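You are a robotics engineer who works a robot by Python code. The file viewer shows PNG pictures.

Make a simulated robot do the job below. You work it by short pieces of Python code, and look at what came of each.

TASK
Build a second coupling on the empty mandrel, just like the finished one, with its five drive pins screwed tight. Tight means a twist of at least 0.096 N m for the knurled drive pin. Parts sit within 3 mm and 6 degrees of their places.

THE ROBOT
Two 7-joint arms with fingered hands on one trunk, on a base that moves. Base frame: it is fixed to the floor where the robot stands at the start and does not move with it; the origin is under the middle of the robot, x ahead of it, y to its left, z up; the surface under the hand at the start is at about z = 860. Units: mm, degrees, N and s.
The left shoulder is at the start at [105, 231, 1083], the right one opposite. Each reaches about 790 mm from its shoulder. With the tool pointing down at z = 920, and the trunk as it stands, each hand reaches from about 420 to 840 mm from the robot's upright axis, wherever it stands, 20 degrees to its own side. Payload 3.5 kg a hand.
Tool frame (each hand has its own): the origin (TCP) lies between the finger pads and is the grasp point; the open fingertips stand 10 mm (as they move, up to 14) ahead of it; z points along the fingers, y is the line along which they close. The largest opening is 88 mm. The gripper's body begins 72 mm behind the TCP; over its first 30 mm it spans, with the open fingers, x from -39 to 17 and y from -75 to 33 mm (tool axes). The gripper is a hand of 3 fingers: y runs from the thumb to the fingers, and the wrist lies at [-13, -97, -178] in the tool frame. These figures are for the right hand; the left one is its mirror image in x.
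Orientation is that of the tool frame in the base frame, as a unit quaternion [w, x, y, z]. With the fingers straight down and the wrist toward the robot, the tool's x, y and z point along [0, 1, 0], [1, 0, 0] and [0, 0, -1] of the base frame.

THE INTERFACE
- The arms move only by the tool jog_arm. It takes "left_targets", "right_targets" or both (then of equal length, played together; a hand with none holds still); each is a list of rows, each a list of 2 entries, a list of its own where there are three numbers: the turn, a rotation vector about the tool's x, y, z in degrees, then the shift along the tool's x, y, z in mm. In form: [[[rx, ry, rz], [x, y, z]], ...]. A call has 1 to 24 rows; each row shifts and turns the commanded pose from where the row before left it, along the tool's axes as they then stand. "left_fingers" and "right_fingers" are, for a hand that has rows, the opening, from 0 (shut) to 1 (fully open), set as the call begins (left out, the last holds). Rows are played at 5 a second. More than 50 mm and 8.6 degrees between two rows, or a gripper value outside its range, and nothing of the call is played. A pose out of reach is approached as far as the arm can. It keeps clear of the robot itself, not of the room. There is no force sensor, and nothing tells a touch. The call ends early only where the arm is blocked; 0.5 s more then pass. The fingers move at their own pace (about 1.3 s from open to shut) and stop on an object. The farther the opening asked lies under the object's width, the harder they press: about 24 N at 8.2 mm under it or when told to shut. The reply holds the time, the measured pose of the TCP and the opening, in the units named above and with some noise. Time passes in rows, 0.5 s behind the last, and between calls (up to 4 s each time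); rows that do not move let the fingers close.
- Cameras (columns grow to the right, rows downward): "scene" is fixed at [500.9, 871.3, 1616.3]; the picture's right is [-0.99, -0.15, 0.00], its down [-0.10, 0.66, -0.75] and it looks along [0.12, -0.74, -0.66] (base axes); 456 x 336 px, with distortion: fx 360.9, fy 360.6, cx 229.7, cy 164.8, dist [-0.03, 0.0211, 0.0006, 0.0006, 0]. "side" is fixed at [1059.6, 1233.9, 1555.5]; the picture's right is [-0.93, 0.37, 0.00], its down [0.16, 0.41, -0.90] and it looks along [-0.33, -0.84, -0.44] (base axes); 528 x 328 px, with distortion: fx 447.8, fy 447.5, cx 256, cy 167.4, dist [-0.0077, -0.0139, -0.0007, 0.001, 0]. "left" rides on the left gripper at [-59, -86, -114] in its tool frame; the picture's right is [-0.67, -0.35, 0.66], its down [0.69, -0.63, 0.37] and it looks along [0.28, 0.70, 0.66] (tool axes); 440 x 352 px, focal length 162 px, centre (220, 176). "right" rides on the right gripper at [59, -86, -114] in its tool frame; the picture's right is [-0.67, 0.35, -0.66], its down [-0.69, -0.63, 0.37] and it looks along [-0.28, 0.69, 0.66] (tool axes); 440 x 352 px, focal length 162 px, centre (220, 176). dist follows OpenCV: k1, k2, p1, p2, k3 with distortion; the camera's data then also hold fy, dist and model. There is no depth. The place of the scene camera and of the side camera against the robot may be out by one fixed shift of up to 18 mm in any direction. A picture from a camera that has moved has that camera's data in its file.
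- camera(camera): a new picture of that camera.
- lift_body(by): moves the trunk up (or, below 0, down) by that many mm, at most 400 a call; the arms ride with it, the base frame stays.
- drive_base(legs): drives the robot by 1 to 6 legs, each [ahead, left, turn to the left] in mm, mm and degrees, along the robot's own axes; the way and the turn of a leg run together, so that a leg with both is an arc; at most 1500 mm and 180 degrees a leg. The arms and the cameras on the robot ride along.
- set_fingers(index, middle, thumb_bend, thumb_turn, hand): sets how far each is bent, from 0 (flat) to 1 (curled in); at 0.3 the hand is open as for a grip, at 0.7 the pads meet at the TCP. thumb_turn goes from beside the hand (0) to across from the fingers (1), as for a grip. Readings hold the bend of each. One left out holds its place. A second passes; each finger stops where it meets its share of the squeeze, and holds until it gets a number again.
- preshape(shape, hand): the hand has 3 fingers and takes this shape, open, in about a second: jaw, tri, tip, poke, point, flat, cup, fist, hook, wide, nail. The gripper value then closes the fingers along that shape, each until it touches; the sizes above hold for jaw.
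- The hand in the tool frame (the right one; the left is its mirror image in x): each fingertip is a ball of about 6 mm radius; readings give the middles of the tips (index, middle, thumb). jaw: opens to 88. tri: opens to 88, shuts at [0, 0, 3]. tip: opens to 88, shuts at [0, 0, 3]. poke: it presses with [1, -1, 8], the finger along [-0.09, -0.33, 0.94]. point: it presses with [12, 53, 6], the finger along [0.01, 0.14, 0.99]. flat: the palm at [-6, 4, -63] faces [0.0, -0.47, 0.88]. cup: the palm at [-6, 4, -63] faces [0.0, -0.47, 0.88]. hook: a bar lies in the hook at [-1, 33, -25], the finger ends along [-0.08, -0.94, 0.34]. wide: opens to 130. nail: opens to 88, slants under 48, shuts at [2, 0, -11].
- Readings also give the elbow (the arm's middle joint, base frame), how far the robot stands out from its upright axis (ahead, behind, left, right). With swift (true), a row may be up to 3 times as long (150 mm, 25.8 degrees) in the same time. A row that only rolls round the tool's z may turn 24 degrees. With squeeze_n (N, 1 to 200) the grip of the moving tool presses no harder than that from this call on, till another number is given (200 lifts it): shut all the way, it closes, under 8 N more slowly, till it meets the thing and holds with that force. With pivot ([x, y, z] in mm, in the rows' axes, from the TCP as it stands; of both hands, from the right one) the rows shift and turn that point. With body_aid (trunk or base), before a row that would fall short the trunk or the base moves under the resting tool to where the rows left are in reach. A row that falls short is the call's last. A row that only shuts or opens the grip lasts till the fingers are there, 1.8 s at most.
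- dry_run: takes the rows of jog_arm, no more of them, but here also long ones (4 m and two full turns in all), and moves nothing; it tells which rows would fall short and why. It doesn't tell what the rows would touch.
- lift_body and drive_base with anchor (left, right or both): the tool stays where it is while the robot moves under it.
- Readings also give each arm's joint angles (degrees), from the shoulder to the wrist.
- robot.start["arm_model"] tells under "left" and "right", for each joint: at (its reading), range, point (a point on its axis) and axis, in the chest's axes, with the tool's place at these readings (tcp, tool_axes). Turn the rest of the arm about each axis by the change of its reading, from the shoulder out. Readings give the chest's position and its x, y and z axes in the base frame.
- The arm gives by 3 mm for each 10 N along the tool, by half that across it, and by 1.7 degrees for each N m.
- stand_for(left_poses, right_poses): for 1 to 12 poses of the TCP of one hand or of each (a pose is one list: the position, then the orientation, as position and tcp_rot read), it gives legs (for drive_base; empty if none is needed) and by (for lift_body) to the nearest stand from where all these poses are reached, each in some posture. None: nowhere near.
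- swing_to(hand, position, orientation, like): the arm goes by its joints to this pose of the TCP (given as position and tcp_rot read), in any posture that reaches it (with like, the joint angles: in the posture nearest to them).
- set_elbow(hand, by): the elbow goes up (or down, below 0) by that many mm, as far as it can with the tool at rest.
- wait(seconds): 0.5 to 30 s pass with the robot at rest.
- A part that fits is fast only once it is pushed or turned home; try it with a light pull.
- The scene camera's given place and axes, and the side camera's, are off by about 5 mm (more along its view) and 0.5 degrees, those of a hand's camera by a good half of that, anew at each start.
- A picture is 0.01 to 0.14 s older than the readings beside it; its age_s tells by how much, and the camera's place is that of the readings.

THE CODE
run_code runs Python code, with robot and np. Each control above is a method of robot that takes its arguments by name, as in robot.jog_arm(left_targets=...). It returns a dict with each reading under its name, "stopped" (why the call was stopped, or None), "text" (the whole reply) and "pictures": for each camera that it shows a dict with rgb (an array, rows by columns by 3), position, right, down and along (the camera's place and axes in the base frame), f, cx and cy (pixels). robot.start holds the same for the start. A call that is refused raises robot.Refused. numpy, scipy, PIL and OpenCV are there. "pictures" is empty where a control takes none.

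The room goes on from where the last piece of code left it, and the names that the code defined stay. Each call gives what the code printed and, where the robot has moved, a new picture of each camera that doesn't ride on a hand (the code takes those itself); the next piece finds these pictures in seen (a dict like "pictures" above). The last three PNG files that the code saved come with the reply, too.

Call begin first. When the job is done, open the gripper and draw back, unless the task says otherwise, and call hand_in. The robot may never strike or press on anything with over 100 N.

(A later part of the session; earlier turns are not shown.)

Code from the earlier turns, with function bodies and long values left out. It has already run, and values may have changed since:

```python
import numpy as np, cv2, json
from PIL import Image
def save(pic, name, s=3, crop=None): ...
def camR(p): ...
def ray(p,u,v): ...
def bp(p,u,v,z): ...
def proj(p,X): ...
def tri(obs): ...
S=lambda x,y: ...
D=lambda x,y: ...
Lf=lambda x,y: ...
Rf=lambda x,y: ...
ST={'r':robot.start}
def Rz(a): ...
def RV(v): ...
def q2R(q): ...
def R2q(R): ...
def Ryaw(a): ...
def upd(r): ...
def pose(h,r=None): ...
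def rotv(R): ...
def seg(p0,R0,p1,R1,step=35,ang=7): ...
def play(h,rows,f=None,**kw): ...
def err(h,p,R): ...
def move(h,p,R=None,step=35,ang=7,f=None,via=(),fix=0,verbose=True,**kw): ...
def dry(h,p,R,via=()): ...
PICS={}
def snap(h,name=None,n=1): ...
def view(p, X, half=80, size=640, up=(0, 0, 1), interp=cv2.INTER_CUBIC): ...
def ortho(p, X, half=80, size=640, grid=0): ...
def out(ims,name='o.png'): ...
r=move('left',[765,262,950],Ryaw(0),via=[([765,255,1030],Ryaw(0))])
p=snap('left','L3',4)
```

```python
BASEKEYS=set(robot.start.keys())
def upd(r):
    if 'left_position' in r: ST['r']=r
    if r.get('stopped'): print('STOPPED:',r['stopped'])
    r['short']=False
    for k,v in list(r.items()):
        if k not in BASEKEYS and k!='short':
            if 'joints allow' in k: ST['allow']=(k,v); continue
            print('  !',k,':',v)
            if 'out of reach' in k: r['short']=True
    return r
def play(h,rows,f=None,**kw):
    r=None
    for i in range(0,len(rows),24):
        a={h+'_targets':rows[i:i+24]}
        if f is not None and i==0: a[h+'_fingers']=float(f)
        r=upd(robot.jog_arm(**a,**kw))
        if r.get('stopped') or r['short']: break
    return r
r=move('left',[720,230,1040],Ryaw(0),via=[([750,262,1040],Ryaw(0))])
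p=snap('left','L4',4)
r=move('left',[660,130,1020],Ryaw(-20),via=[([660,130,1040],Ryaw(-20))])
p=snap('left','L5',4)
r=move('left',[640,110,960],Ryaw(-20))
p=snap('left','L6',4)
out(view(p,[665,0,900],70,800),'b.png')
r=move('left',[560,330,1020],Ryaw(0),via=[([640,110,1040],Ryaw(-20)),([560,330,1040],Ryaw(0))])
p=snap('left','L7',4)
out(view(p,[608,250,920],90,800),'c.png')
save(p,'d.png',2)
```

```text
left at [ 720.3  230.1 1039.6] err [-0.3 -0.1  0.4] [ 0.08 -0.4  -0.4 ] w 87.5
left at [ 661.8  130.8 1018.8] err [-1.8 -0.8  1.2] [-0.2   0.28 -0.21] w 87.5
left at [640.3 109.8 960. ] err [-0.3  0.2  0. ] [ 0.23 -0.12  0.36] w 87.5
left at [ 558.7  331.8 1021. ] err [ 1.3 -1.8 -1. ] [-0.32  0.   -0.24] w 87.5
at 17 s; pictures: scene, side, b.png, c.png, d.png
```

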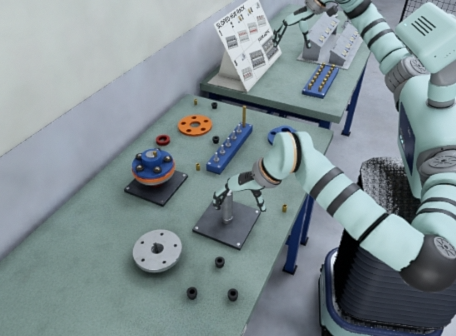

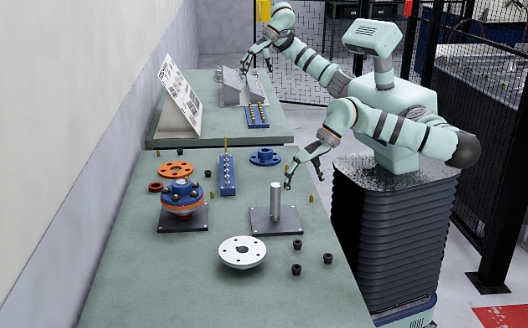

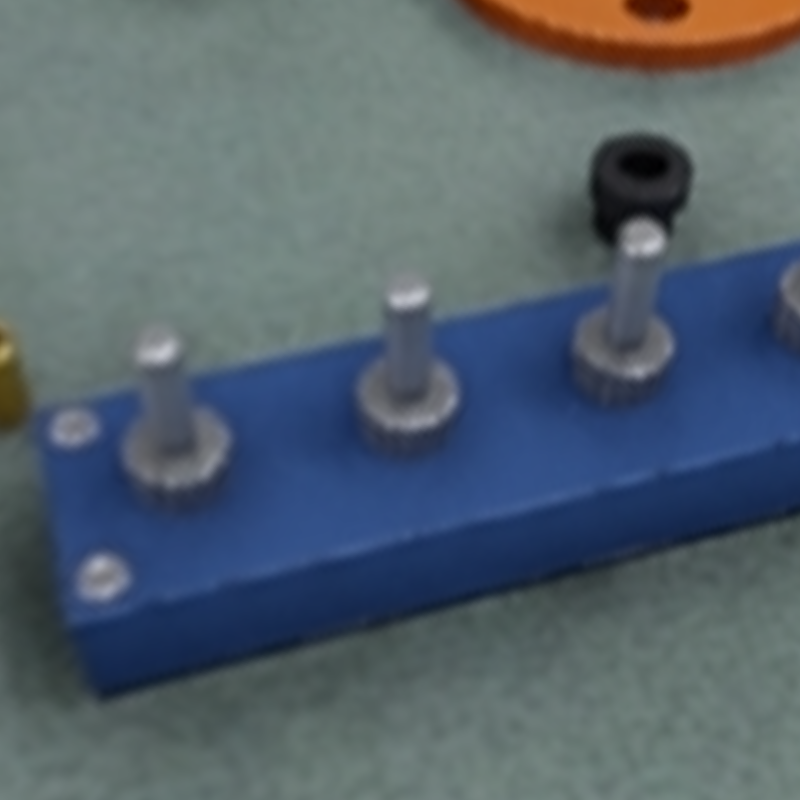

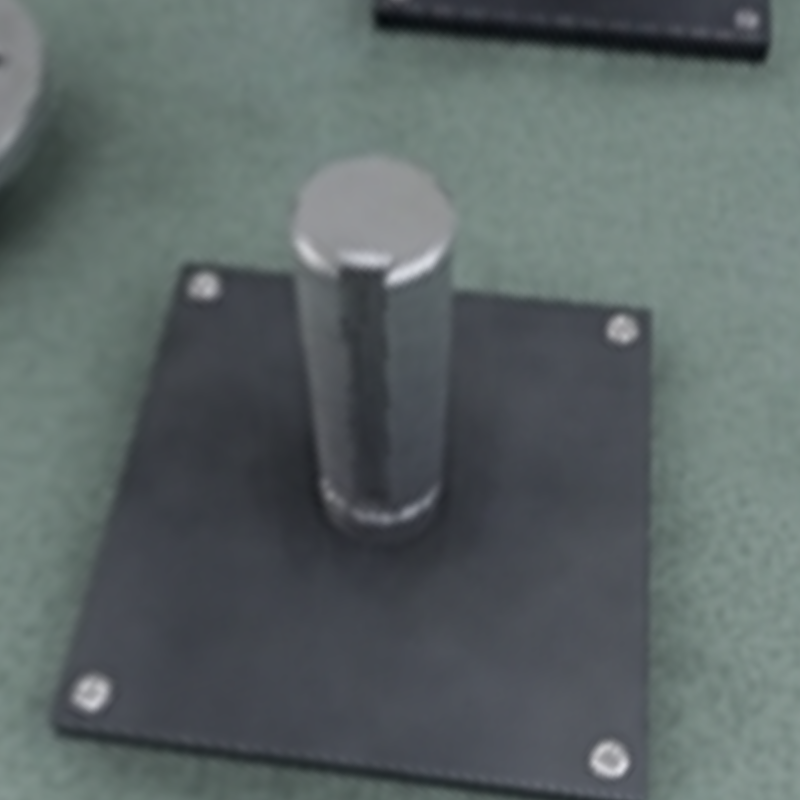

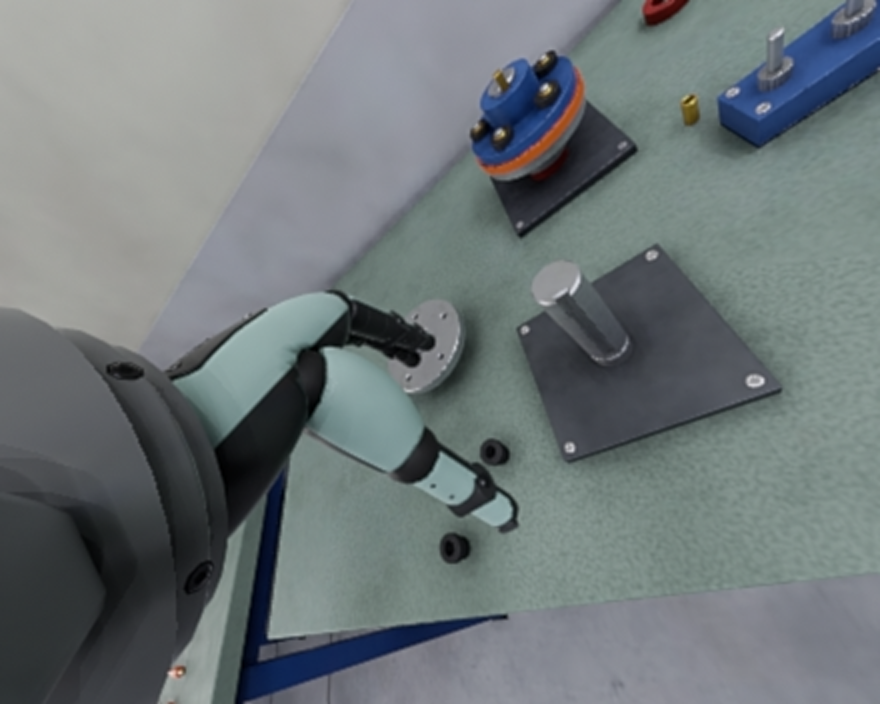

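```python
views=[([600,330,1015],-30,(0,0,0)),([620,300,1020],-60,(0,0,0)),([600,240,1030],-30,(0,0,0)),([560,260,1020],0,(0,0,0)),([560,260,1030],25,(0,0,0)),([580,250,1030],0,(20,0,0)),([580,300,1040],-10,(0,15,0)),([640,340,1030],-10,(0,-15,0)),([660,380,1020],-20,(0,0,0)),([680,420,1000],0,(0,0,0)),([600,480,980],0,(0,0,0))]
for i,(pp,yw,t) in enumerate(views):
    R=Ryaw(yw)@RV(t)
    r=move('left',pp,R)
    if r['short'] or r['stopped']: break
    robot.wait(seconds=0.5); upd(robot.wait(seconds=0.5))
    snap('left','LC%d'%i,3)
    print('   ',ST['r']['left_joint angles'],ST['allow'][1] if 'allow' in ST else '')
ims=[PICS['LC%d'%i]['rgb'] for i in range(len(views)) if 'LC%d'%i in PICS]
while len(ims)%4: ims.append(np.zeros_like(ims[0]))
out([ims[i:i+4] for i in range(0,len(ims),4)])
```

```text
left at [ 598.9  326.8 1015. ] err [1.1 3.2 0. ] [0.14 0.21 0.41] w 87.5
    [77.5, 80.9, -39.8, 89.3, 119.8, -85.1, 22.4] [60.0, -140.0]
left at [ 619.5  301.3 1020.1] err [ 0.5 -1.3 -0.1] [ 0.39 -0.13 -0.13] w 87.5
    [83.8, 67.9, -38.1, 69.4, 136.7, -102.5, -5.4] [40.0, -170.0]
left at [ 599.7  240.5 1031. ] err [ 0.3 -0.5 -1. ] [-0.26 -0.02  0.25] w 87.5
    [86.9, 73.5, -45.5, 94.7, 114.4, -88.2, 38.0] [70.0, -130.0]
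left at [ 559.2  259.  1019.2] err [0.8 1.  0.8] [0.   0.32 0.  ] w 87.5
    [90.3, 81.9, -53.2, 111.8, 103.9, -95.0, 82.0] [100.0, -100.0]
left at [ 561.   260.5 1030.3] err [-1.  -0.5 -0.3] [ 0.07 -0.32 -0.32] w 87.5
    [102.0, 77.2, -64.1, 110.4, 109.3, -115.2, 118.0] [120.0, -80.0]
left at [ 579.2  249.4 1029.6] err [0.8 0.6 0.4] [0.28 0.05 0.2 ] w 87.5
    [100.3, 68.6, -59.0, 86.9, 127.0, -116.1, 80.0] [70.0, -80.0]
left at [ 580.6  299.1 1039.4] err [-0.6  0.9  0.6] [-0.45 -0.24  0.2 ] w 87.5
    [90.3, 79.6, -49.7, 105.8, 102.9, -102.9, 63.7] [90.0, -100.0]
left at [ 638.2  341.1 1031.4] err [ 1.8 -1.1 -1.4] [0.21 0.33 0.1 ] w 87.5
    [80.9, 75.9, -39.8, 76.2, 119.1, -85.9, 39.1] [60.0, -120.0]
left at [ 662.6  381.  1020.2] err [-2.6 -1.  -0.2] [-0.03 -0.16  0.2 ] w 87.5
    [83.6, 71.8, -40.1, 67.6, 113.4, -90.2, 20.3] [40.0, -120.0]
left at [679.3 419.9 999.5] err [0.7 0.1 0.5] [ 0.16 -0.32  0.16] w 87.5
    [83.4, 72.1, -44.1, 65.7, 101.6, -85.8, 36.4] [40.0, -100.0]
left at [599.1 479.4 980.7] err [ 0.9  0.6 -0.7] [-0.08  0.41 -0.16] w 87.5
    [65.9, 90.6, -38.8, 82.4, 108.6, -75.6, 33.0] [70.0, -130.0]
at 43 s; pictures: scene, side, o.png
```

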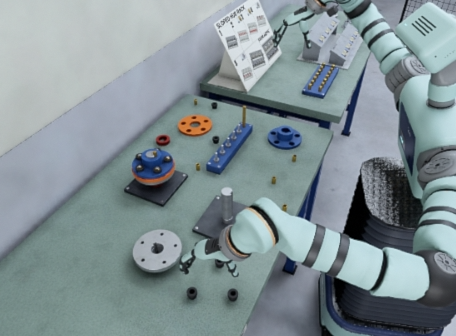

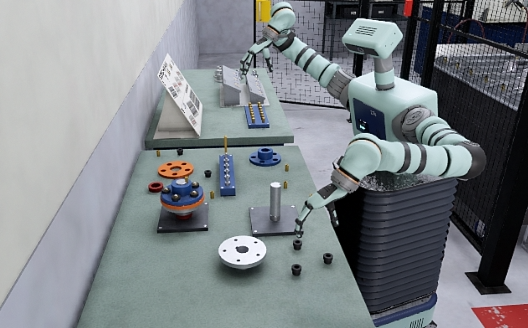

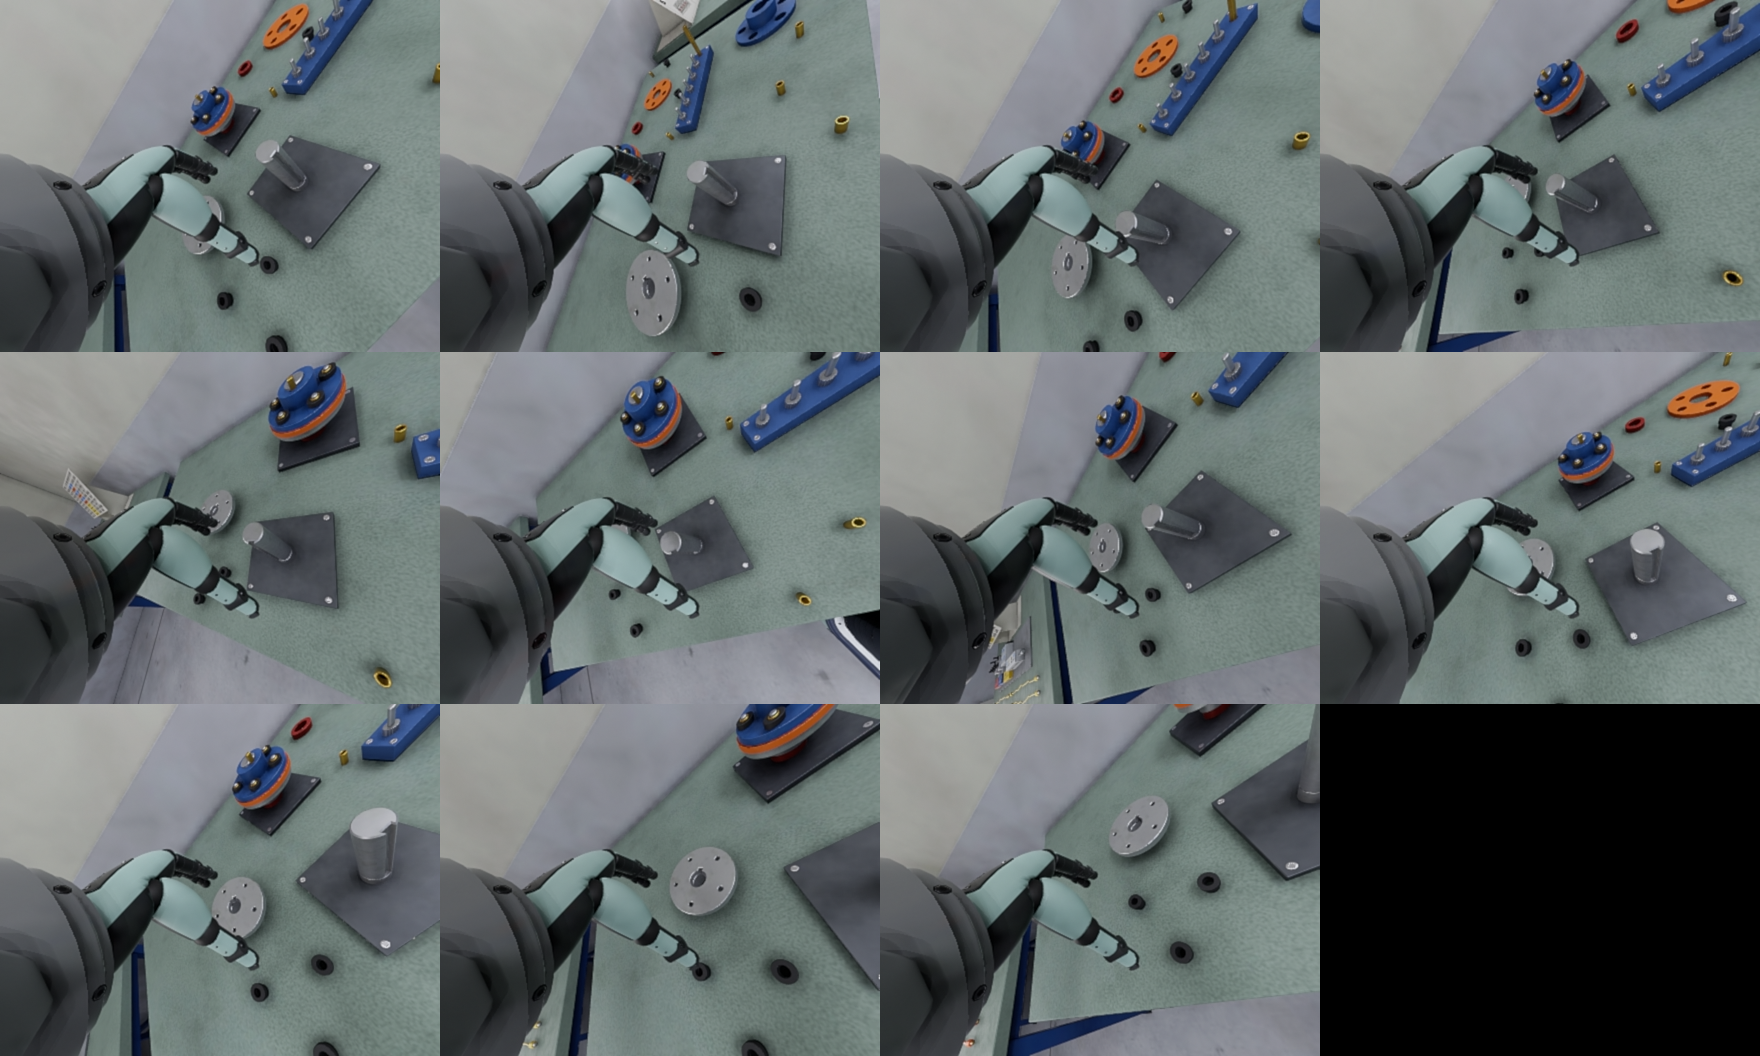

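```python
from scipy.optimize import least_squares
from scipy import ndimage as ndi
p=PICS['L7']; h2=lambda x,y:((x+.5)/2-.5,(y+.5)/2-.5)
PT={}
for k,(x,y,z) in {'M1':(525,330,870),'M2':(651,256,870),'M3':(755,381,870),'M4':(569,448,870),'F1':(520,225,870),'F2':(623,146,870),'K1':(733,93,885),'K2':(763,108,885)}.items():
    PT[k]=bp(p,*h2(x,y),z)
p=PICS['L1']
for k,(x,y) in {'G1':(446,523),'G2':(491,551),'G3':(492,632),'G4':(440,638),'G5':(418,571)}.items():
    PT[k]=bp(p,*h2(x,y),900)
print(PT)
CAL={'left':np.zeros(7),'right':np.zeros(7)}
def cal(p,c=None):
    if 'hand' not in p: return p
    c=CAL[p['hand']] if c is None else c
    q=dict(p); Rc=camR(p).T; U,_,Vt=np.linalg.svd(Rc); Rc=U@Vt
    q['position']=np.array(p['position'])+Rc@c[:3]; R2=Rc@RV(c[3:6]); q['right'],q['down'],q['along']=R2.T; q['f']=p['f']+c[6]; del q['hand']
    return q
def blob(p,X,dark=False,half=9,sig=2.0):
    uv=proj(p,X)[0]; c=(np.array(X)-p['position'])@camR(p).T
    if c[2]<30 or not(6<uv[0]<433 and 6<uv[1]<345): return None
    n=int(half*2*4)+1
    im=ortho(p,X,half*n/(n-1),n).astype(np.float32).min(2) if not dark else -ortho(p,X,half*n/(n-1),n).astype(np.float32).mean(2)
    d=ndi.gaussian_filter(im,sig*4)-ndi.gaussian_filter(im,sig*4*2.2)
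    m=int(n*0.12); dd=d[m:-m,m:-m]; i,j=np.unravel_index(dd.argmax(),dd.shape); i+=m;j+=m
    yy,xx=np.mgrid[:n,:n]; ci,cj=i,j
    for it in range(4):
        rr=np.hypot(yy-ci,xx-cj)/4; bg=np.median(im[(rr>4.8)&(rr<6)]); pk=np.percentile(im[rr<3.2],70)
        w=np.clip((im-bg)/max(pk-bg,1)-0.25,0,0.5)*(rr<5)
        if w.sum()==0: return None
        ci,cj=(w*yy).sum()/w.sum(),(w*xx).sum()/w.sum()
    Y=np.array(X)+np.array([-(ci-(n-1)/2)/4,-(cj-(n-1)/2)/4,0])
    return proj(p,Y)[0], pk-bg
def handmask(h):
    m=np.zeros((352,440),np.uint8)
    pts=np.array([(0,150),(85,180),(120,150),(165,141),(222,165),(220,188),(175,185),(222,212),(265,250),(260,272),(200,245),(155,222),(120,275),(90,352),(0,352)])
    if h=='right': pts[:,0]=439-pts[:,0]
    cv2.fillPoly(m,[pts.astype(np.int32)],1); return cv2.dilate(m,np.ones((5,5),np.uint8))
HM={h:handmask(h) for h in('left','right')}
def collect(names):
    O=[]
    for nme in names:
        p=PICS[nme]; q=cal(p)
        for k,X in PT.items():
            b=blob(q,X,dark=k[0]=='G')
            if b is None or b[1]<25: continue
            if HM[p['hand']][int(np.clip(b[0][1],0,351)),int(np.clip(b[0][0],0,439))]: continue
            O.append((nme,k,b[0]))
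    return O
def BA(O,hands=('left',),fixf=False):
    ks=sorted(set(o[1] for o in O))
    def un(x):
        C={h:x[7*i:7*i+7] for i,h in enumerate(hands)}; return C,{k:x[7*len(hands)+3*i:7*len(hands)+3*i+3] for i,k in enumerate(ks)}
    def res(x):
        C,Pn=un(x); Q={n:cal(PICS[n],C[PICS[n]['hand']]) for n in set(o[0] for o in O)}
        r=[proj(Q[n],Pn[k])[0]-uv for n,k,uv in O]
        return np.r_[np.ravel(r),np.ravel([C[h]*np.array([.05,.05,.05,.3,.3,.3,50 if fixf else .2]) for h in hands]),np.ravel([(Pn[k]-PT[k])*0.001 for k in ks])]
    x0=np.r_[np.ravel([CAL[h] for h in hands]),np.ravel([PT[k] for k in ks])]
    s=least_squares(res,x0,loss='cauchy',f_scale=0.5)
    C,Pn=un(s.x); r=res(s.x)[:2*len(O)].reshape(-1,2)
    return C,Pn,r
names=[n for n in PICS if n[0]=='L']
for it in range(3):
    O=collect(names); C,Pn,rs=BA(O); CAL.update(C); PT.update(Pn)
    print(len(O),C,np.median(np.linalg.norm(rs,axis=1)))
print(PT)
for n in names:
    idx=[i for i,o in enumerate(O) if o[0]==n]
    if idx: print(n,len(idx),np.median(rs[idx],0),np.round(np.linalg.norm(rs[idx],axis=1),1))
```

```text
{'M1': array([687.02, 295.31, 870.  ]), 'M2': array([651.78, 178.46, 870.  ]), 'M3': array([533.9 , 213.25, 870.  ]), 'M4': array([569.43, 331.46, 870.  ]), 'F1': array([809.27, 216.76, 870.  ]), 'F2': array([773.01,  99.24, 870.  ]), 'K1': array([704.19,  48.79, 885.  ]), 'K2': array([672.22,  58.23, 885.  ]), 'G1': array([799.91, 380.71, 900.  ]), 'G2': array([759.9 , 348.45, 900.  ]), 'G3': array([716.39, 375.08, 900.  ]), 'G4': array([730.27, 424.8 , 900.  ]), 'G5': array([781.31, 428.65, 900.  ])}
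153 {'left': array([ 0.52,  0.85, -6.75, -0.16,  0.12,  0.23,  0.11])} 0.38162604428948416
155 {'left': array([ 0.5 ,  0.88, -7.12, -0.17,  0.19,  0.21,  0.38])} 0.37306041866426076
155 {'left': array([ 0.5 ,  0.88, -7.12, -0.17,  0.19,  0.21,  0.38])} 0.3724177102042172
{'M1': array([678.41, 292.89, 874.85]), 'M2': array([643.37, 177.03, 875.54]), 'M3': array([526.67, 212.09, 875.56]), 'M4': array([561.38, 328.61, 876.7 ]), 'F1': array([798.42, 215.47, 875.74]), 'F2': array([763.51,  98.98, 875.46]), 'K1': array([694.9 ,  49.83, 891.36]), 'K2': array([662.5 ,  59.59, 891.08]), 'G1': array([793.7 , 380.23, 901.59]), 'G2': array([753.56, 347.72, 901.6 ]), 'G3': array([710.41, 376.05, 901.38]), 'G4': array([723.91, 425.99, 901.63]), 'G5': array([775.34, 428.3 , 901.42])}
L1 8 [-0.35 -0.16] [0.5 0.4 0.8 0.3 0.3 0.3 0.6 0.3]
L2 8 [-0.03 -0.1 ] [0.5 0.4 0.9 0.1 0.1 0.2 0.2 0.2]
L3 8 [0.02 0.07] [0.1 0.2 0.1 0.1 0.1 0.2 0.2 0. ]
L4 8 [-0.4  -0.22] [0.5 1.5 0.5 0.9 1.9 0.3 0.3 0.3]
L5 10 [0.28 0.1 ] [0.5 0.3 0.3 0.4 0.4 0.3 0.2 0.3 0.2 0.4]
L6 7 [-0.7   0.64] [0.9 0.8 1.  0.9 0.9 0.8 1. ]
L7 9 [0.23 0.  ] [0.5 0.2 0.3 0.3 0.2 0.3 0.1 0.2 0.3]
LC0 8 [ 0.35 -0.08] [0.5 0.2 0.4 0.4 0.2 0.4 0.4 0.2]
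LC1 12 [-0.04  0.01] [0.3 0.4 0.2 0.1 0.3 0.1 0.  0.1 0.  0.1 0.1 0.1]
LC2 10 [ 0.31 -0.61] [0.7 0.9 0.2 0.6 1.1 1.1 0.7 0.5 0.6 0.5]
LC3 7 [-0.18  0.31] [2.8 0.5 0.5 0.3 0.4 0.3 0.5]
LC4 8 [ 0.21 -0.24] [0.4 0.3 0.3 0.2 0.3 0.4 0.6 0.4]
LC5 6 [-0.45  0.55] [0.7 0.7 0.6 0.7 0.7 0.8]
LC6 11 [-0.15 -0.22] [0.8 0.3 0.4 0.6 0.2 0.3 0.4 0.6 0.4 0.3 0.2]
LC7 10 [0.37 0.13] [0.8 0.3 0.1 0.6 0.4 0.5 0.3 0.2 0.8 0.4]
LC8 9 [-0.57 -0.08] [0.6 1.6 0.6 0.8 1.8 2.4 0.3 0.4 0.5]
LC9 8 [0.37 0.04] [0.6 0.8 0.8 0.4 0.4 0.4 0.4 0.4]
LC10 8 [0.03 0.17] [0.2 0.4 0.2 0.2 0.3 0.4 0.2 0.4]
at 43 s; pictures: none, as the robot has not moved
```

```python
def drawview(p,X,half,size,curves=(),up=(0,0,1)):
    im=np.ascontiguousarray(view(p,X,half,size,up))
    o=np.array(p['position'],float); X=np.array(X,float); a=(X-o); d=np.linalg.norm(a); a/=d
    rt=np.cross(a,up); rt/=np.linalg.norm(rt); dn=np.cross(a,rt)
    for c in curves:
        pts,col=c[0],c[1]; Q=np.atleast_2d(np.array(pts,float))-o
        uv=np.stack([Q@rt,Q@dn],1)*(d/(Q@a))[:,None]*size/(2*half)+(size-1)/2
        for u in uv: cv2.circle(im,(int(round(u[0]*8)),int(round(u[1]*8))),8 if len(uv)>5 else 20,col,-1,cv2.LINE_AA,3)
    return im
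def circ(c,r,n=36,R=np.eye(3)):
    t=np.linspace(0,2*np.pi,n,endpoint=False); return np.array(c,float)+np.stack([r*np.cos(t),r*np.sin(t),0*t],1)@R.T
def ball(p,c,r=6,n=24):
    a=np.array(c)-p['position']; a/=np.linalg.norm(a); u=np.cross(a,[0.3,0.1,1]); u/=np.linalg.norm(u); return circ(c,r,n,np.array([u,np.cross(a,u),a]).T)
RED,GRN,YEL,CYN,MAG=(255,0,0),(0,255,0),(255,255,0),(0,255,255),(255,0,255)
p=PICS['LC9']; q=cal(p); ims=[]
for cam in (cal(p,np.zeros(7)),q):
    T=p['tcp']+p['tips']@p['R'].T
    ims.append([drawview(cam,T[i],25,400,[(ball(cam,t),RED) for t in T]) for i in (0,2)])
out(ims)
```

```text
at 43 s; pictures: o.png
```

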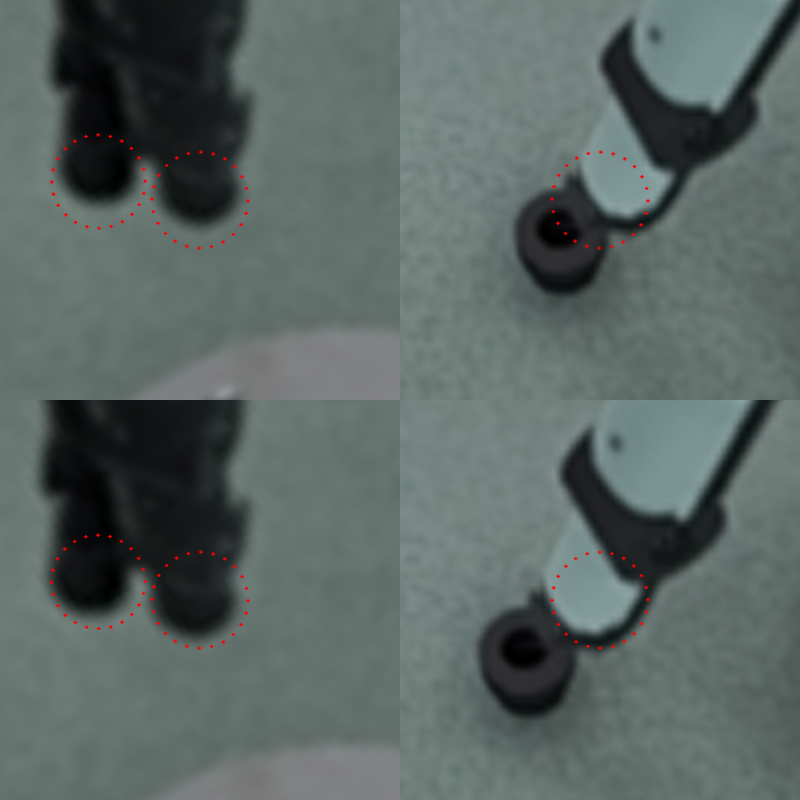

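```python
r=move('left',[520,480,1100],Ryaw(0),via=[([600,480,1060],Ryaw(0))])
views=[([560,-150,1080],0,(0,0,0)),([560,-200,1020],0,(0,0,0)),([680,-230,1030],0,(0,0,0)),([720,-150,1030],10,(0,0,0)),([700,-20,1030],20,(0,0,0)),([620,0,1030],30,(0,0,0)),([600,100,1030],50,(0,0,0)),([560,130,1030],30,(0,0,0)),([580,120,1040],30,(20,0,0)),([580,100,1040],40,(0,15,0)),([600,120,1040],30,(0,-15,0)),([620,170,1030],60,(0,0,0))]
for i,(pp,yw,t) in enumerate(views):
    R=Ryaw(yw)@RV(t)
    r=move('right',pp,R)
    if r['short'] or r['stopped']: break
    upd(robot.wait(seconds=0.5))
    snap('right','RC%d'%i,3)
    print('   ',ST['r']['right_joint angles'],ST['allow'][1] if 'allow' in ST else '')
ims=[PICS['RC%d'%i]['rgb'] for i in range(len(views)) if 'RC%d'%i in PICS]
while len(ims)%4: ims.append(np.zeros_like(ims[0]))
out([ims[i:i+4] for i in range(0,len(ims),4)])
```

```text
left at [ 520.9  480.3 1099. ] err [-0.9 -0.3  1. ] [-0.08  0.08 -0.24] w 87.5
right at [ 559.8 -150.9 1082.2] err [ 0.2  0.9 -2.2] [0.08 0.08 0.08] w 87.4
    [113.8, 67.5, -67.1, 105.4, -133.3, 104.8, -148.7] [130.0, -20.0]
right at [ 561.8 -199.4 1020.5] err [-1.8 -0.6 -0.5] [0.   0.   0.08] w 87.4
    [103.6, 75.6, -66.5, 112.4, -133.7, 95.3, -145.8] [320.0, -20.0]
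right at [ 679.5 -229.4 1029.8] err [ 0.5 -0.6  0.2] [ 0.16 -0.32  0.08] w 87.4
    [104.2, 63.2, -67.2, 79.1, -130.5, 88.3, -164.5] [90.0, -10.0]
right at [ 719.4 -148.7 1031. ] err [ 0.6 -1.3 -1. ] [-0.22 -0.26 -0.14] w 87.4
    [112.5, 49.1, -77.5, 61.3, -117.3, 78.0, -172.1] [70.0, 0.0]
right at [ 699.3  -22.6 1029.3] err [0.7 2.6 0.7] [-0.03  0.16 -0.11] w 87.4
    [116.1, 35.3, -77.5, 56.6, -116.0, 77.1, -172.1] [60.0, 0.0]
right at [ 619.9    1.8 1030.9] err [ 0.1 -1.8 -0.9] [-0.41 -0.03 -0.25] w 87.6
    [115.7, 44.4, -75.8, 81.5, -116.1, 76.8, -165.1] [90.0, 0.0]
  ! right hand out of reach, approached as far as the arm can : row 2 (row 2: joint 7 at its end (1 is at the shoulder); short by 7.0 mm and 2.0 degrees)
right at [ 607.4   56.9 1029.5] err [-7.4 43.1  0.5] [-0.25 -0.03  8.16] w 87.6
at 57 s; pictures: scene, side, o.png
```

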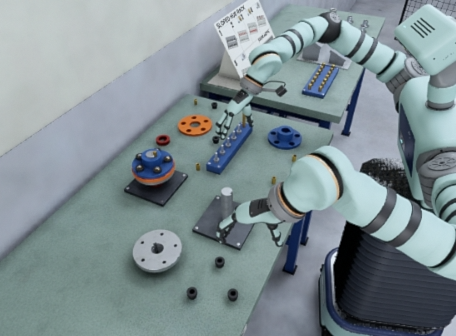

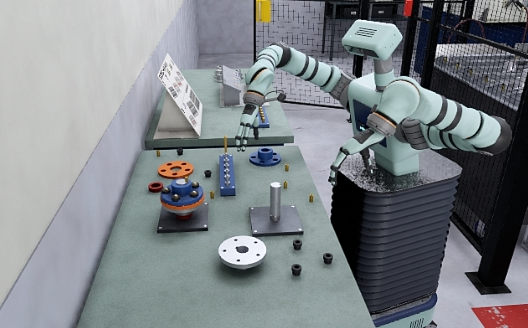

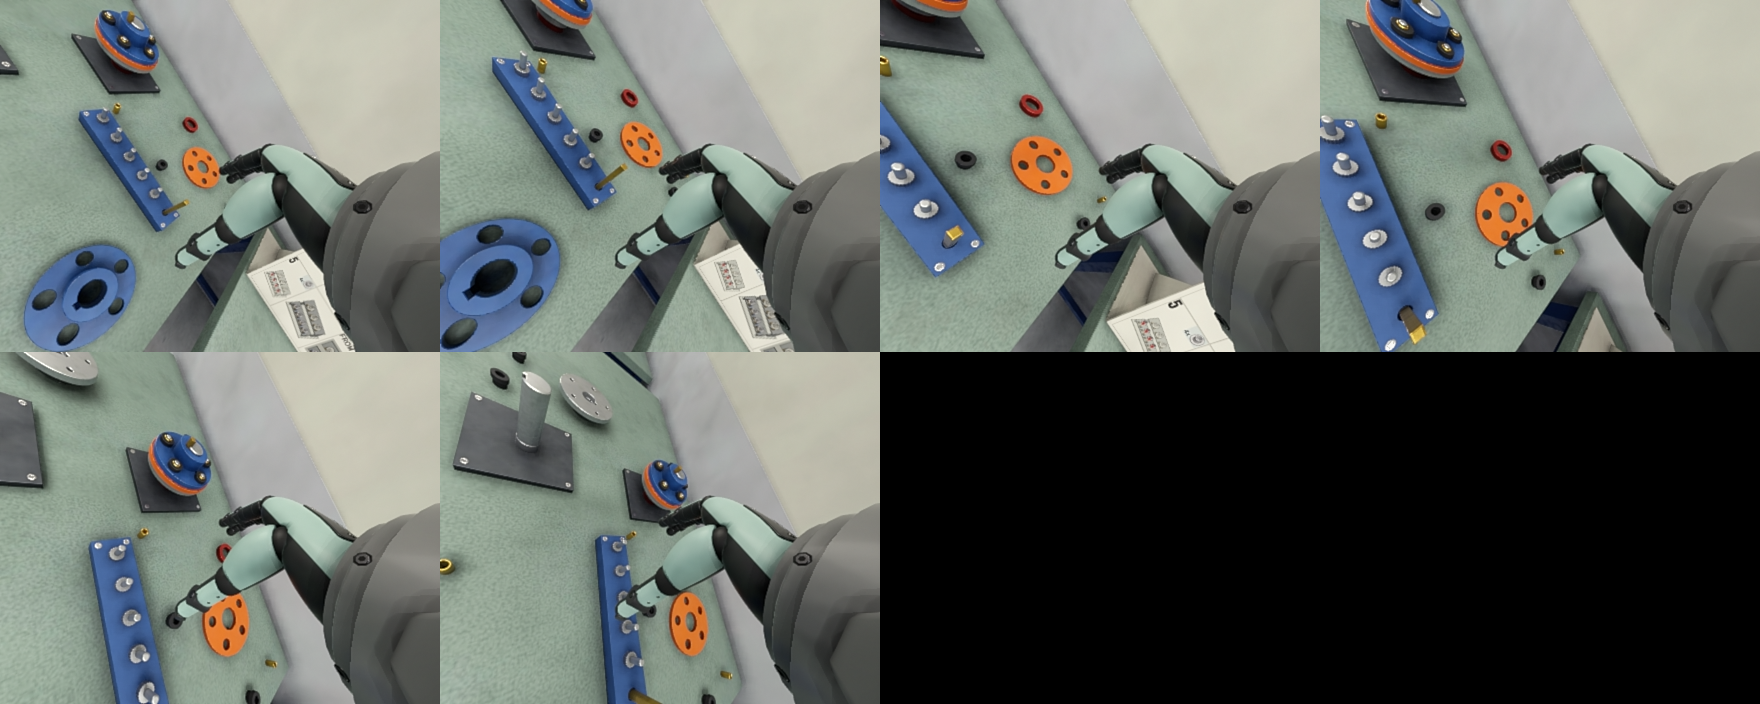

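```python
AM=robot.start['arm_model']
def chest(r=None):
    r=r or ST['r']; Rc=np.array(r['chest axes']).T; return np.array(r['chest position']),Rc
def FK(h,q,ch=None,full=False):
    m=AM[h]; R=np.eye(3); t=np.zeros(3); pts=[];axs=[]
    for i in range(7):
        a=np.array(m['axis'][i]); a=a/np.linalg.norm(a); c=np.array(m['point'][i])
        pts.append(R@c+t); axs.append(R@a)
        Ri=RV(a*(q[i]-m['at'][i])); t=t+R@(c-Ri@c); R=R@Ri
    cp,cR=ch or chest()
    p=cp+cR@(R@np.array(m['tcp'])+t); Rt=cR@R@np.array(m['tool_axes']).T
    if full: return p,Rt,cp+np.array(pts)@cR.T,np.array(axs)@cR.T
    return p,Rt
for h in('left','right'):
    p,R,pts,axs=FK(h,ST['r'][h+'_joint angles'],full=True); p0,R0_=pose(h); print(h,p-p0,rotv(R@R0_.T)); print((pts-p)@R); print(axs@R)
def IK(h,p,R,q0,ch=None,n=60):
    rg=np.array(AM[h]['range']); q=np.array(q0,float)
    for it in range(n):
        pp,RR,pts,axs=FK(h,q,ch,True); e=np.r_[np.array(p)-pp,np.radians(rotv(R@RR.T))*200]
        if np.linalg.norm(e)<0.3: break
        J=np.vstack([np.cross(axs,pp-pts).T,axs.T*200])
        dq=np.degrees(J.T@np.linalg.solve(J@J.T+np.eye(6)*30,e))
        lim=((q<=rg[:,0])&(dq<0))|((q>=rg[:,1])&(dq>0))
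        if lim.any():
            J[:,lim]=0; dq=np.degrees(J.T@np.linalg.solve(J@J.T+np.eye(6)*30,e))
        m=np.abs(dq).max(); dq*=min(1,20/m); q=np.clip(q+dq,rg[:,0],rg[:,1])
    return q,np.linalg.norm(e)
def sols(h,p,R,ch=None,N=40,seed=0):
    rg=np.array(AM[h]['range']); rs=np.random.RandomState(seed); S_=[]
    for i in range(N):
        q,e=IK(h,p,R,rg[:,0]+rs.rand(7)*(rg[:,1]-rg[:,0]),ch)
        if e<1: S_.append((min((q-rg[:,0]).min(),(rg[:,1]-q).min()),q,FK(h,q,ch,True)[2][3]))
    return sorted(S_,key=lambda s:-s[0])
for s in sols('right',[600,100,1030],Ryaw(50))[:12]: print(s)
```

```text
left [-3.76 -1.09  2.9 ] [ 0.07 -0.2   0.05]
[[-304.2  -436.43   43.2 ]
 [-241.64 -413.4    33.29]
 [-155.23 -404.45    8.74]
 [  40.72 -357.42  -59.72]
 [  50.57 -272.21 -102.77]
 [  12.71  -96.96 -177.86]
 [  12.7   -63.81 -133.88]]
[[-0.96 -0.08  0.28]
 [-0.29  0.41 -0.86]
 [-0.96 -0.1   0.27]
 [ 0.21  0.42  0.88]
 [ 0.19 -0.9   0.39]
 [-0.68 -0.73 -0.07]
 [ 0.   -0.6  -0.8 ]]
right [-2.83  1.39  3.24] [-0.06 -0.25  0.15]
[[ 178.52 -541.99  -27.91]
 [ 120.48 -563.76  -54.49]
 [  57.56 -515.03  -97.14]
 [ -75.06 -377.12 -190.29]
 [ -70.85 -281.47 -196.42]
 [ -12.69  -96.88 -177.85]
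 [ -12.72  -63.81 -133.92]]
[[-0.76 -0.58 -0.29]
 [-0.46  0.17  0.87]
 [-0.7   0.54 -0.47]
 [ 0.52 -0.08 -0.85]
 [ 0.3   0.95  0.1 ]
 [ 0.86  0.21  0.47]
 [-0.    0.6   0.8 ]]
(np.float64(48.92439878363169), array([109.68,  25.92, -58.55,  66.53, 105.6 , -84.59,  39.5 ]), array([ 405.35, -217.57, 1123.4 ]))
(np.float64(45.2954722091646), array([120.93,  30.39, -80.36,  66.86, 118.7 , -68.2 ,  33.64]), array([ 392.43, -222.69, 1177.98]))
(np.float64(44.031976535068765), array([103.75,  21.03, -45.42,  66.32,  98.28, -95.  ,  41.5 ]), array([ 407.65, -204.61, 1090.34]))
(np.float64(43.22192862171032), array([103.04,  20.22, -43.63,  66.23,  97.28, -96.43,  41.65]), array([ 407.57, -202.1 , 1086.08]))
(np.float64(38.33250321974855), array([  99.4 ,   15.33,  -33.71,   65.98,   91.54, -104.3 ,   42.19]), array([ 405.45, -186.29, 1063.29]))
(np.float64(16.0356074650062), array([  93.6 ,   -6.96,    3.1 ,   65.54,   65.4 , -127.35,   36.01]), array([ 373.26, -103.08, 1013.7 ]))
(np.float64(6.162790017177986), array([  95.77,  -16.84,   20.43,   65.72,   49.3 , -130.77,   27.56]), array([ 350.93,  -64.27, 1014.72]))
(np.float64(0.8783422149926459), array([ 98.75, -22.12,  31.61,  65.9 , 124.04, 130.15, 106.6 ]), array([ 336.97,  -43.33, 1021.94]))
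(np.float64(0.7034431575257614), array([  98.86,  -22.3 ,   31.97,   65.95,   37.89, -130.11,   20.58]), array([ 336.46,  -42.65, 1022.18]))
(np.float64(0.18874390338051583), array([153.13, -22.81, 146.78,  65.95, -59.1 , -81.54, -35.46]), array([ 260.56,    5.73, 1195.44]))
(np.float64(0.1850127247192006), array([153.13, -22.78, 146.81,  65.95,  74.21,  81.53,  97.87]), array([ 260.61,    5.65, 1195.54]))
(np.float64(0.17592707485465908), array([153.11, -22.82, 146.73,  65.96,  74.26,  81.59,  97.85]), array([ 260.59,    5.75, 1195.36]))
at 57 s; pictures: none, as the robot has not moved
```

```python
r=move('right',[520,-200,1200],Ryaw(10),via=[([600,0,1120],Ryaw(25))])
S_=sols('right',[520,-200,1200],Ryaw(10),N=60)
for s in S_[:8]: print(s)
print(ST['r']['right_joint angles'])
```

```text
right at [ 520.9 -198.1 1199.8] err [-0.9 -1.9  0.2] [ 0.09 -0.07  0.34] w 87.6
(np.float64(30.985728315684668), array([ 115.18,   70.93,  -47.2 ,   95.39,  133.01, -125.41,   86.47]), array([ 308.2 , -420.97, 1199.45]))
(np.float64(10.08933947201831), array([ 159.91,  -12.3 ,  112.12,   95.93,  -60.28, -109.51,  -21.81]), array([ 248.38,  -32.9 , 1267.42]))
(np.float64(8.90292391167216), array([ 134.69,  -14.1 ,   76.53,   96.04,  -11.73, -152.17,    8.52]), array([ 321.6 ,  -44.69, 1184.38]))
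(np.float64(8.845794916004477), array([ 134.95,  -14.15,   76.89,   96.04,  -12.48, -151.55,    7.93]), array([ 320.88,  -44.26, 1185.17]))
(np.float64(8.199523427155487), array([138.79, -14.8 ,  82.31,  96.1 ,  44.68, 143.23,  67.49]), array([ 310.1 ,  -38.66, 1197.24]))
(np.float64(7.939122697811042), array([ 146.92,  -15.06,   93.68,   96.12,  -38.93, -129.08,  -10.79]), array([ 287.07,  -31.43, 1223.21]))
(np.float64(7.887526359814148), array([ 142.84,  -15.11,   87.98,   96.12,  -31.24, -135.8 ,   -5.83]), array([ 298.69,  -34.31, 1210.08]))
(np.float64(7.883052792354926), array([145.26, -15.12,  91.36,  96.12,  47.78, 131.75,  74.78]), array([ 291.82,  -32.46, 1217.88]))
[157.3, 77.0, -107.3, 96.6, -96.1, 89.1, -167.3]
at 60 s; pictures: scene, side
```

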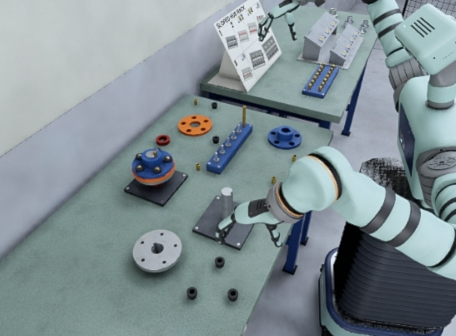

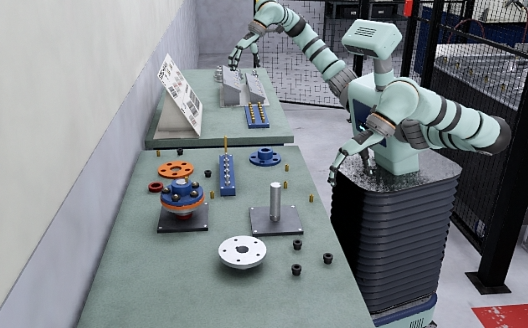

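```python
try:
    r=upd(robot.swing_to(hand='right',position=[520,-200,1200],orientation=R2q(Ryaw(10)),like=[120,72,-55,95,135,-118,86]))
    print(r['right_joint angles'],r['right_position'])
except robot.Refused as e: print('refused',e)
```

```text
[121.0, 73.9, -55.9, 96.3, 133.3, -118.9, 83.3] [519.3, -199.8, 1201.0]
at 64 s; pictures: scene, side
```

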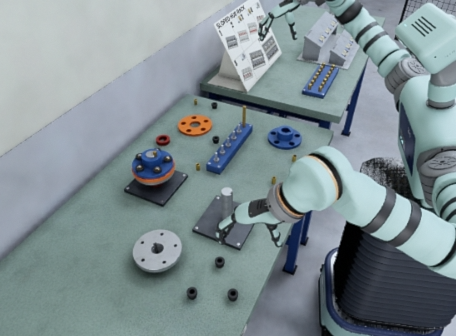

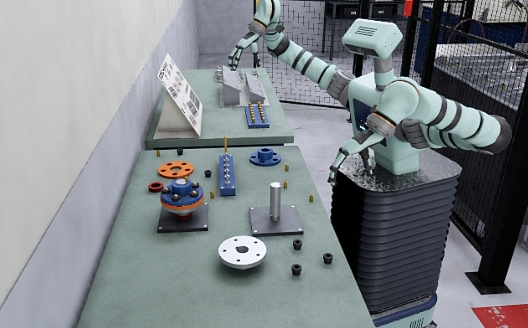

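```python
r=move('right',[560,0,1080],Ryaw(30))
views=[([600,100,1030],50,(0,0,0)),([560,130,1030],30,(0,0,0)),([580,120,1040],30,(20,0,0)),([580,100,1040],40,(0,15,0)),([600,120,1040],30,(0,-15,0)),([620,170,1030],70,(0,0,0)),([560,60,1030],40,(-15,0,0)),([520,-60,1030],40,(0,0,0)),([480,-190,1000],30,(0,0,0))]
for i,(pp,yw,t) in enumerate(views):
    R=Ryaw(yw)@RV(t)
    r=move('right',pp,R)
    if r['short'] or r['stopped']: break
    upd(robot.wait(seconds=0.5))
    snap('right','RD%d'%i,3)
    print('   ',ST['r']['right_joint angles'],ST['allow'][1] if 'allow' in ST else '')
p=cal(PICS['RC2']); 
PT['K3']=bp(p,939-880,267,891); PT['K4']=bp(p,975-880,243,891)
p=cal(PICS['RC3']); PT['F3']=bp(p,1462-1320,100,875.5)
print(PT['K3'],PT['K4'],PT['F3'])
names=[n for n in PICS if n[0] in 'LR']
for it in range(4):
    O=collect(names); C,Pn,rs=BA(O,('left','right'),True); CAL.update(C); PT.update(Pn)
    print(len(O),C,np.median(np.linalg.norm(rs,axis=1)))
print(PT)
for n in names:
    idx=[i for i,o in enumerate(O) if o[0]==n]
    if idx and n[0]=='R': print(n,len(idx),np.median(rs[idx],0),np.round(np.linalg.norm(rs[idx],axis=1),1))
```

```text
right at [ 561.5   -0.2 1078.1] err [-1.5  0.2  1.9] [-0.04  0.16 -0.16] w 87.7
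right at [ 599.5   99.4 1031. ] err [ 0.5  0.6 -1. ] [0.29 0.14 0.24] w 87.7
    [107.6, 24.4, -52.6, 67.9, 102.7, -90.5, 42.3] [80.0, -50.0]
right at [ 558.8  130.4 1029.8] err [ 1.2 -0.4  0.2] [-0.47 -0.13  0.16] w 87.7
    [113.4, 23.3, -61.1, 77.1, 98.0, -95.4, 77.8] [50.0, -80.0]
right at [ 580.5  119.5 1040.5] err [-0.5  0.5 -0.5] [ 0.27  0.33 -0.12] w 87.7
    [122.3, 8.5, -59.2, 35.7, 118.4, -112.3, 60.2] [10.0, -20.0]
right at [ 579.1   98.4 1038.2] err [0.9 1.6 1.8] [-0.19 -0.12 -0.23] w 87.7
    [104.2, 28.2, -49.7, 73.6, 106.4, -88.2, 57.1] [80.0, -60.0]
right at [ 601.7  121.7 1041.5] err [-1.7 -1.7 -1.5] [0.07 0.25 0.3 ] w 87.7
    [118.6, 16.6, -64.6, 63.2, 94.0, -100.8, 68.1] [40.0, -60.0]
right at [ 621.9  168.7 1030.5] err [-1.9  1.3 -0.5] [0.31 0.41 1.32] w 87.7
    [118.2, 2.9, -43.2, 22.8, 108.3, -87.8, 0.4] [60.0, 0.0]
right at [ 555.6   58.9 1028.7] err [4.4 1.1 1.3] [-0.03  0.12 -0.01] w 87.7
    [97.0, 39.6, -52.1, 103.3, 82.5, -84.1, 68.9] [110.0, -120.0]
right at [ 521.8  -59.2 1031.4] err [-1.8 -0.8 -1.4] [ 0.1  -0.05  0.16] w 87.7
    [97.5, 57.5, -50.9, 110.2, 109.2, -93.6, 64.2] [110.0, -80.0]
right at [ 478.6 -190.   997.5] err [1.4 0.  2.5] [-0.16 -0.04  0.  ] w 87.7
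    [80.4, 84.0, -41.7, 127.4, 109.9, -84.5, 61.6] [120.0, -80.0]
[ 592.76 -173.62  891.  ] [ 625.55 -182.88  891.  ] [877.29  60.04 875.5 ]
293 {'left': array([ 1.95,  1.56, -5.16, -0.18,  0.2 ,  0.23,  0.  ]), 'right': array([ 3.19, -1.97, -2.33, -0.39,  0.04, -0.18,  0.  ])} 0.39983823714777955
297 {'left': array([ 2.19,  1.52, -5.02, -0.19,  0.16,  0.25,  0.  ]), 'right': array([ 3.11, -2.21, -2.75, -0.43,  0.11, -0.22,  0.  ])} 0.4314676611417563
297 {'left': array([ 2.19,  1.45, -5.01, -0.2 ,  0.15,  0.25,  0.  ]), 'right': array([ 3.14, -2.25, -2.78, -0.43,  0.11, -0.22,  0.  ])} 0.4328023785171977
296 {'left': array([ 2.01,  1.34, -5.09, -0.21,  0.17,  0.25,  0.  ]), 'right': array([ 3.18, -2.16, -2.75, -0.41,  0.11, -0.21,  0.  ])} 0.42942474857747137
{'M1': array([678.67, 292.94, 872.89]), 'M2': array([643.52, 176.96, 873.04]), 'M3': array([526.82, 212.18, 873.7 ]), 'M4': array([561.88, 328.57, 873.85]), 'F1': array([799.36, 215.17, 872.72]), 'F2': array([764.12,  98.67, 872.56]), 'K1': array([695.85,  49.23, 888.34]), 'K2': array([662.51,  59.66, 888.83]), 'G1': array([793.82, 380.34, 899.48]), 'G2': array([753.62, 347.75, 899.55]), 'G3': array([710.45, 376.15, 899.29]), 'G4': array([723.93, 426.02, 899.56]), 'G5': array([775.37, 428.44, 899.29]), 'K3': array([ 592.36, -175.02,  888.41]), 'K4': array([ 625.15, -184.9 ,  888.72]), 'F3': array([884.2 ,  63.17, 871.18])}
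RC0 6 [-0.3   0.41] [1.5 3.2 1.2 0.6 0.4 0.4]
RC1 5 [ 0.73 -0.74] [0.9 0.8 1.4 1.4 0.8]
RC2 3 [-0.04  0.22] [0.2 0.2 0.5]
RC3 6 [-0.37 -0.1 ] [1.7 0.6 0.9 0.2 0.2 0.3]
RC4 9 [-0.19  0.01] [1.  0.2 0.5 0.5 0.3 0.3 0.6 0.8 0.3]
RC5 12 [ 0.07 -0.16] [0.2 0.3 0.2 0.5 0.1 2.7 0.3 0.2 0.1 0.1 0.2 0.3]
RD0 9 [-0.    0.23] [0.2 0.2 0.1 0.3 0.4 0.5 0.5 0.1 0.2]
RD1 9 [0.14 0.02] [4.3 0.2 0.4 0.3 0.4 0.2 0.2 0.1 0.3]
RD2 11 [-0.37  0.01] [0.4 0.3 0.3 0.7 0.2 0.3 0.4 0.5 0.4 0.6 3.3]
RD3 9 [ 0.25 -0.11] [0.3 0.3 0.7 0.1 0.2 0.3 0.5 0.4 0.2]
RD4 14 [0.82 0.6 ] [4.7 1.1 2.2 1.4 0.8 0.7 1.  1.  1.  1.1 0.9 0.9 0.9 0.5]
RD5 11 [-0.07 -0.62] [0.1 0.6 0.7 0.7 1.5 1.6 1.9 0.3 0.3 0.3 1.6]
RD6 6 [-0.45 -0.56] [0.6 0.9 1.  0.9 0.5 0.2]
RD7 11 [ 0.1 -0. ] [0.2 0.2 0.3 0.1 0.2 2.6 0.  0.2 0.2 0.2 0.3]
RD8 8 [0.49 0.28] [0.4 0.6 0.5 1.8 2.5 0.6 0.8 0.6]
at 86 s; pictures: scene, side
```

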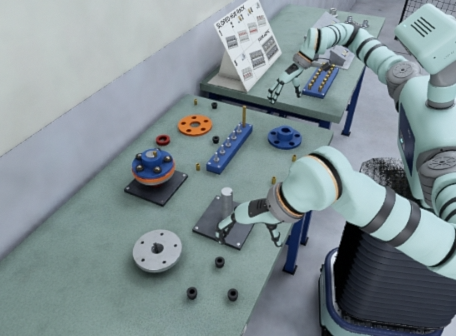

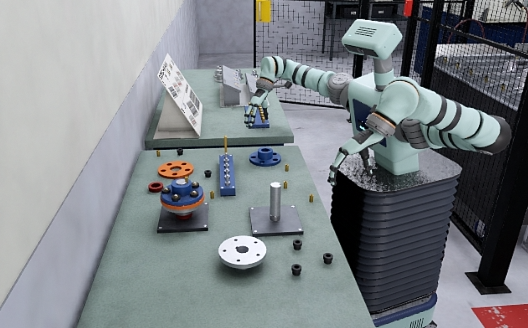

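```python
r=move('right',[550,-20,1000],Ryaw(20),f=0.0)
r=move('right',[550,-20,885],Ryaw(20),step=20,fix=1)
print(r['right_fingertips'])
p=snap('right','RT0',3)
z0=pose('right')[0][2]
for i in range(20):
    r=play('right',[[[0,0,0],[0,0,1.0]]])
    z=pose('right')[0][2]; lag=z-(z0-i-1)
    print(i,pose('right')[0],round(lag,2),r['right_fingertips'])
    if lag>2.0: break
p=snap('right','RT1',3)
r=play('right',[[[0,0,0],[0,0,-15.0]]])
print(pose('right')[0])
```

```text
right at [ 550.9  -20.8 1002. ] err [-0.9  0.8 -2. ] [0.23 0.12 0.37] w 41.7
right at [550.9 -19.8 885. ] err [-0.9 -0.2  0. ] [-0.19  0.13 -0.2 ] w 0.3
[[5.8, -2.4, 2.7], [-7.5, 1.3, 3.1], [-0.3, 1.3, 1.2]]
0 [551.  -19.8 885. ] 1.0 [[5.8, -2.4, 2.7], [-7.5, 1.3, 3.1], [-0.3, 1.3, 1.2]]
1 [551.5 -20.9 883.4] 0.4 [[5.8, -2.4, 2.7], [-7.5, 1.3, 3.1], [-0.3, 1.3, 1.2]]
2 [552.4 -18.2 882.2] 0.2 [[5.8, -2.4, 2.7], [-7.5, 1.3, 3.1], [-0.3, 1.3, 1.2]]
3 [550.6 -19.9 880.6] -0.4 [[5.8, -2.4, 2.7], [-7.5, 1.3, 3.1], [-0.3, 1.3, 1.2]]
4 [551.2 -19.  879.8] -0.2 [[5.8, -2.4, 2.7], [-7.5, 1.3, 3.1], [-0.3, 1.3, 1.2]]
5 [550.8 -19.3 880.7] 1.7 [[5.8, -2.4, 2.7], [-7.5, 1.3, 3.1], [-0.3, 1.3, 1.2]]
6 [550.6 -19.5 877.9] -0.1 [[5.8, -2.4, 2.7], [-7.5, 1.3, 3.1], [-0.3, 1.3, 1.2]]
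7 [552.4 -20.  877.9] 0.9 [[5.8, -2.4, 2.7], [-7.5, 1.3, 3.1], [-0.3, 1.3, 1.2]]
8 [551.7 -18.8 876.2] 0.2 [[5.8, -2.4, 2.7], [-7.5, 1.3, 3.1], [-0.3, 1.3, 1.2]]
9 [551.8 -18.9 876.2] 1.2 [[5.8, -2.4, 2.7], [-7.5, 1.3, 3.1], [-0.3, 1.3, 1.2]]
10 [552.2 -18.8 874.2] 0.2 [[5.8, -2.4, 2.7], [-7.5, 1.3, 3.1], [-0.3, 1.3, 1.2]]
11 [551.2 -20.1 874.1] 1.1 [[5.8, -2.4, 2.7], [-7.5, 1.3, 3.1], [-0.3, 1.3, 1.2]]
12 [553.  -19.6 872.6] 0.6 [[5.8, -2.4, 2.7], [-7.5, 1.3, 3.1], [-0.3, 1.3, 1.2]]
13 [551.8 -19.2 869.8] -1.2 [[5.8, -2.4, 2.7], [-7.5, 1.3, 3.1], [-0.3, 1.3, 1.2]]
14 [551.7 -18.1 870.7] 0.7 [[5.8, -2.4, 2.7], [-7.5, 1.3, 3.1], [-0.3, 1.3, 1.2]]
15 [552.5 -19.8 869.4] 0.4 [[5.8, -2.4, 2.7], [-7.5, 1.3, 3.1], [-0.3, 1.3, 1.2]]
16 [552.1 -20.2 869. ] 1.0 [[5.8, -2.4, 2.7], [-7.6, 1.0, 1.5], [-0.3, 1.3, 1.2]]
17 [551.3 -19.3 868.1] 1.1 [[5.8, -2.4, 2.7], [-7.6, 1.0, 1.5], [-0.3, 1.3, 1.2]]
18 [551.2 -19.4 868. ] 2.0 [[5.8, -2.4, 2.7], [-7.6, 1.0, 1.5], [-0.3, 1.3, 1.2]]
19 [551.1 -19.4 868. ] 3.0 [[5.8, -2.4, 2.7], [-7.6, 1.0, 1.5], [-0.3, 1.3, 1.2]]
[551.3 -18.9 881.1]
at 101 s; pictures: scene, side
```

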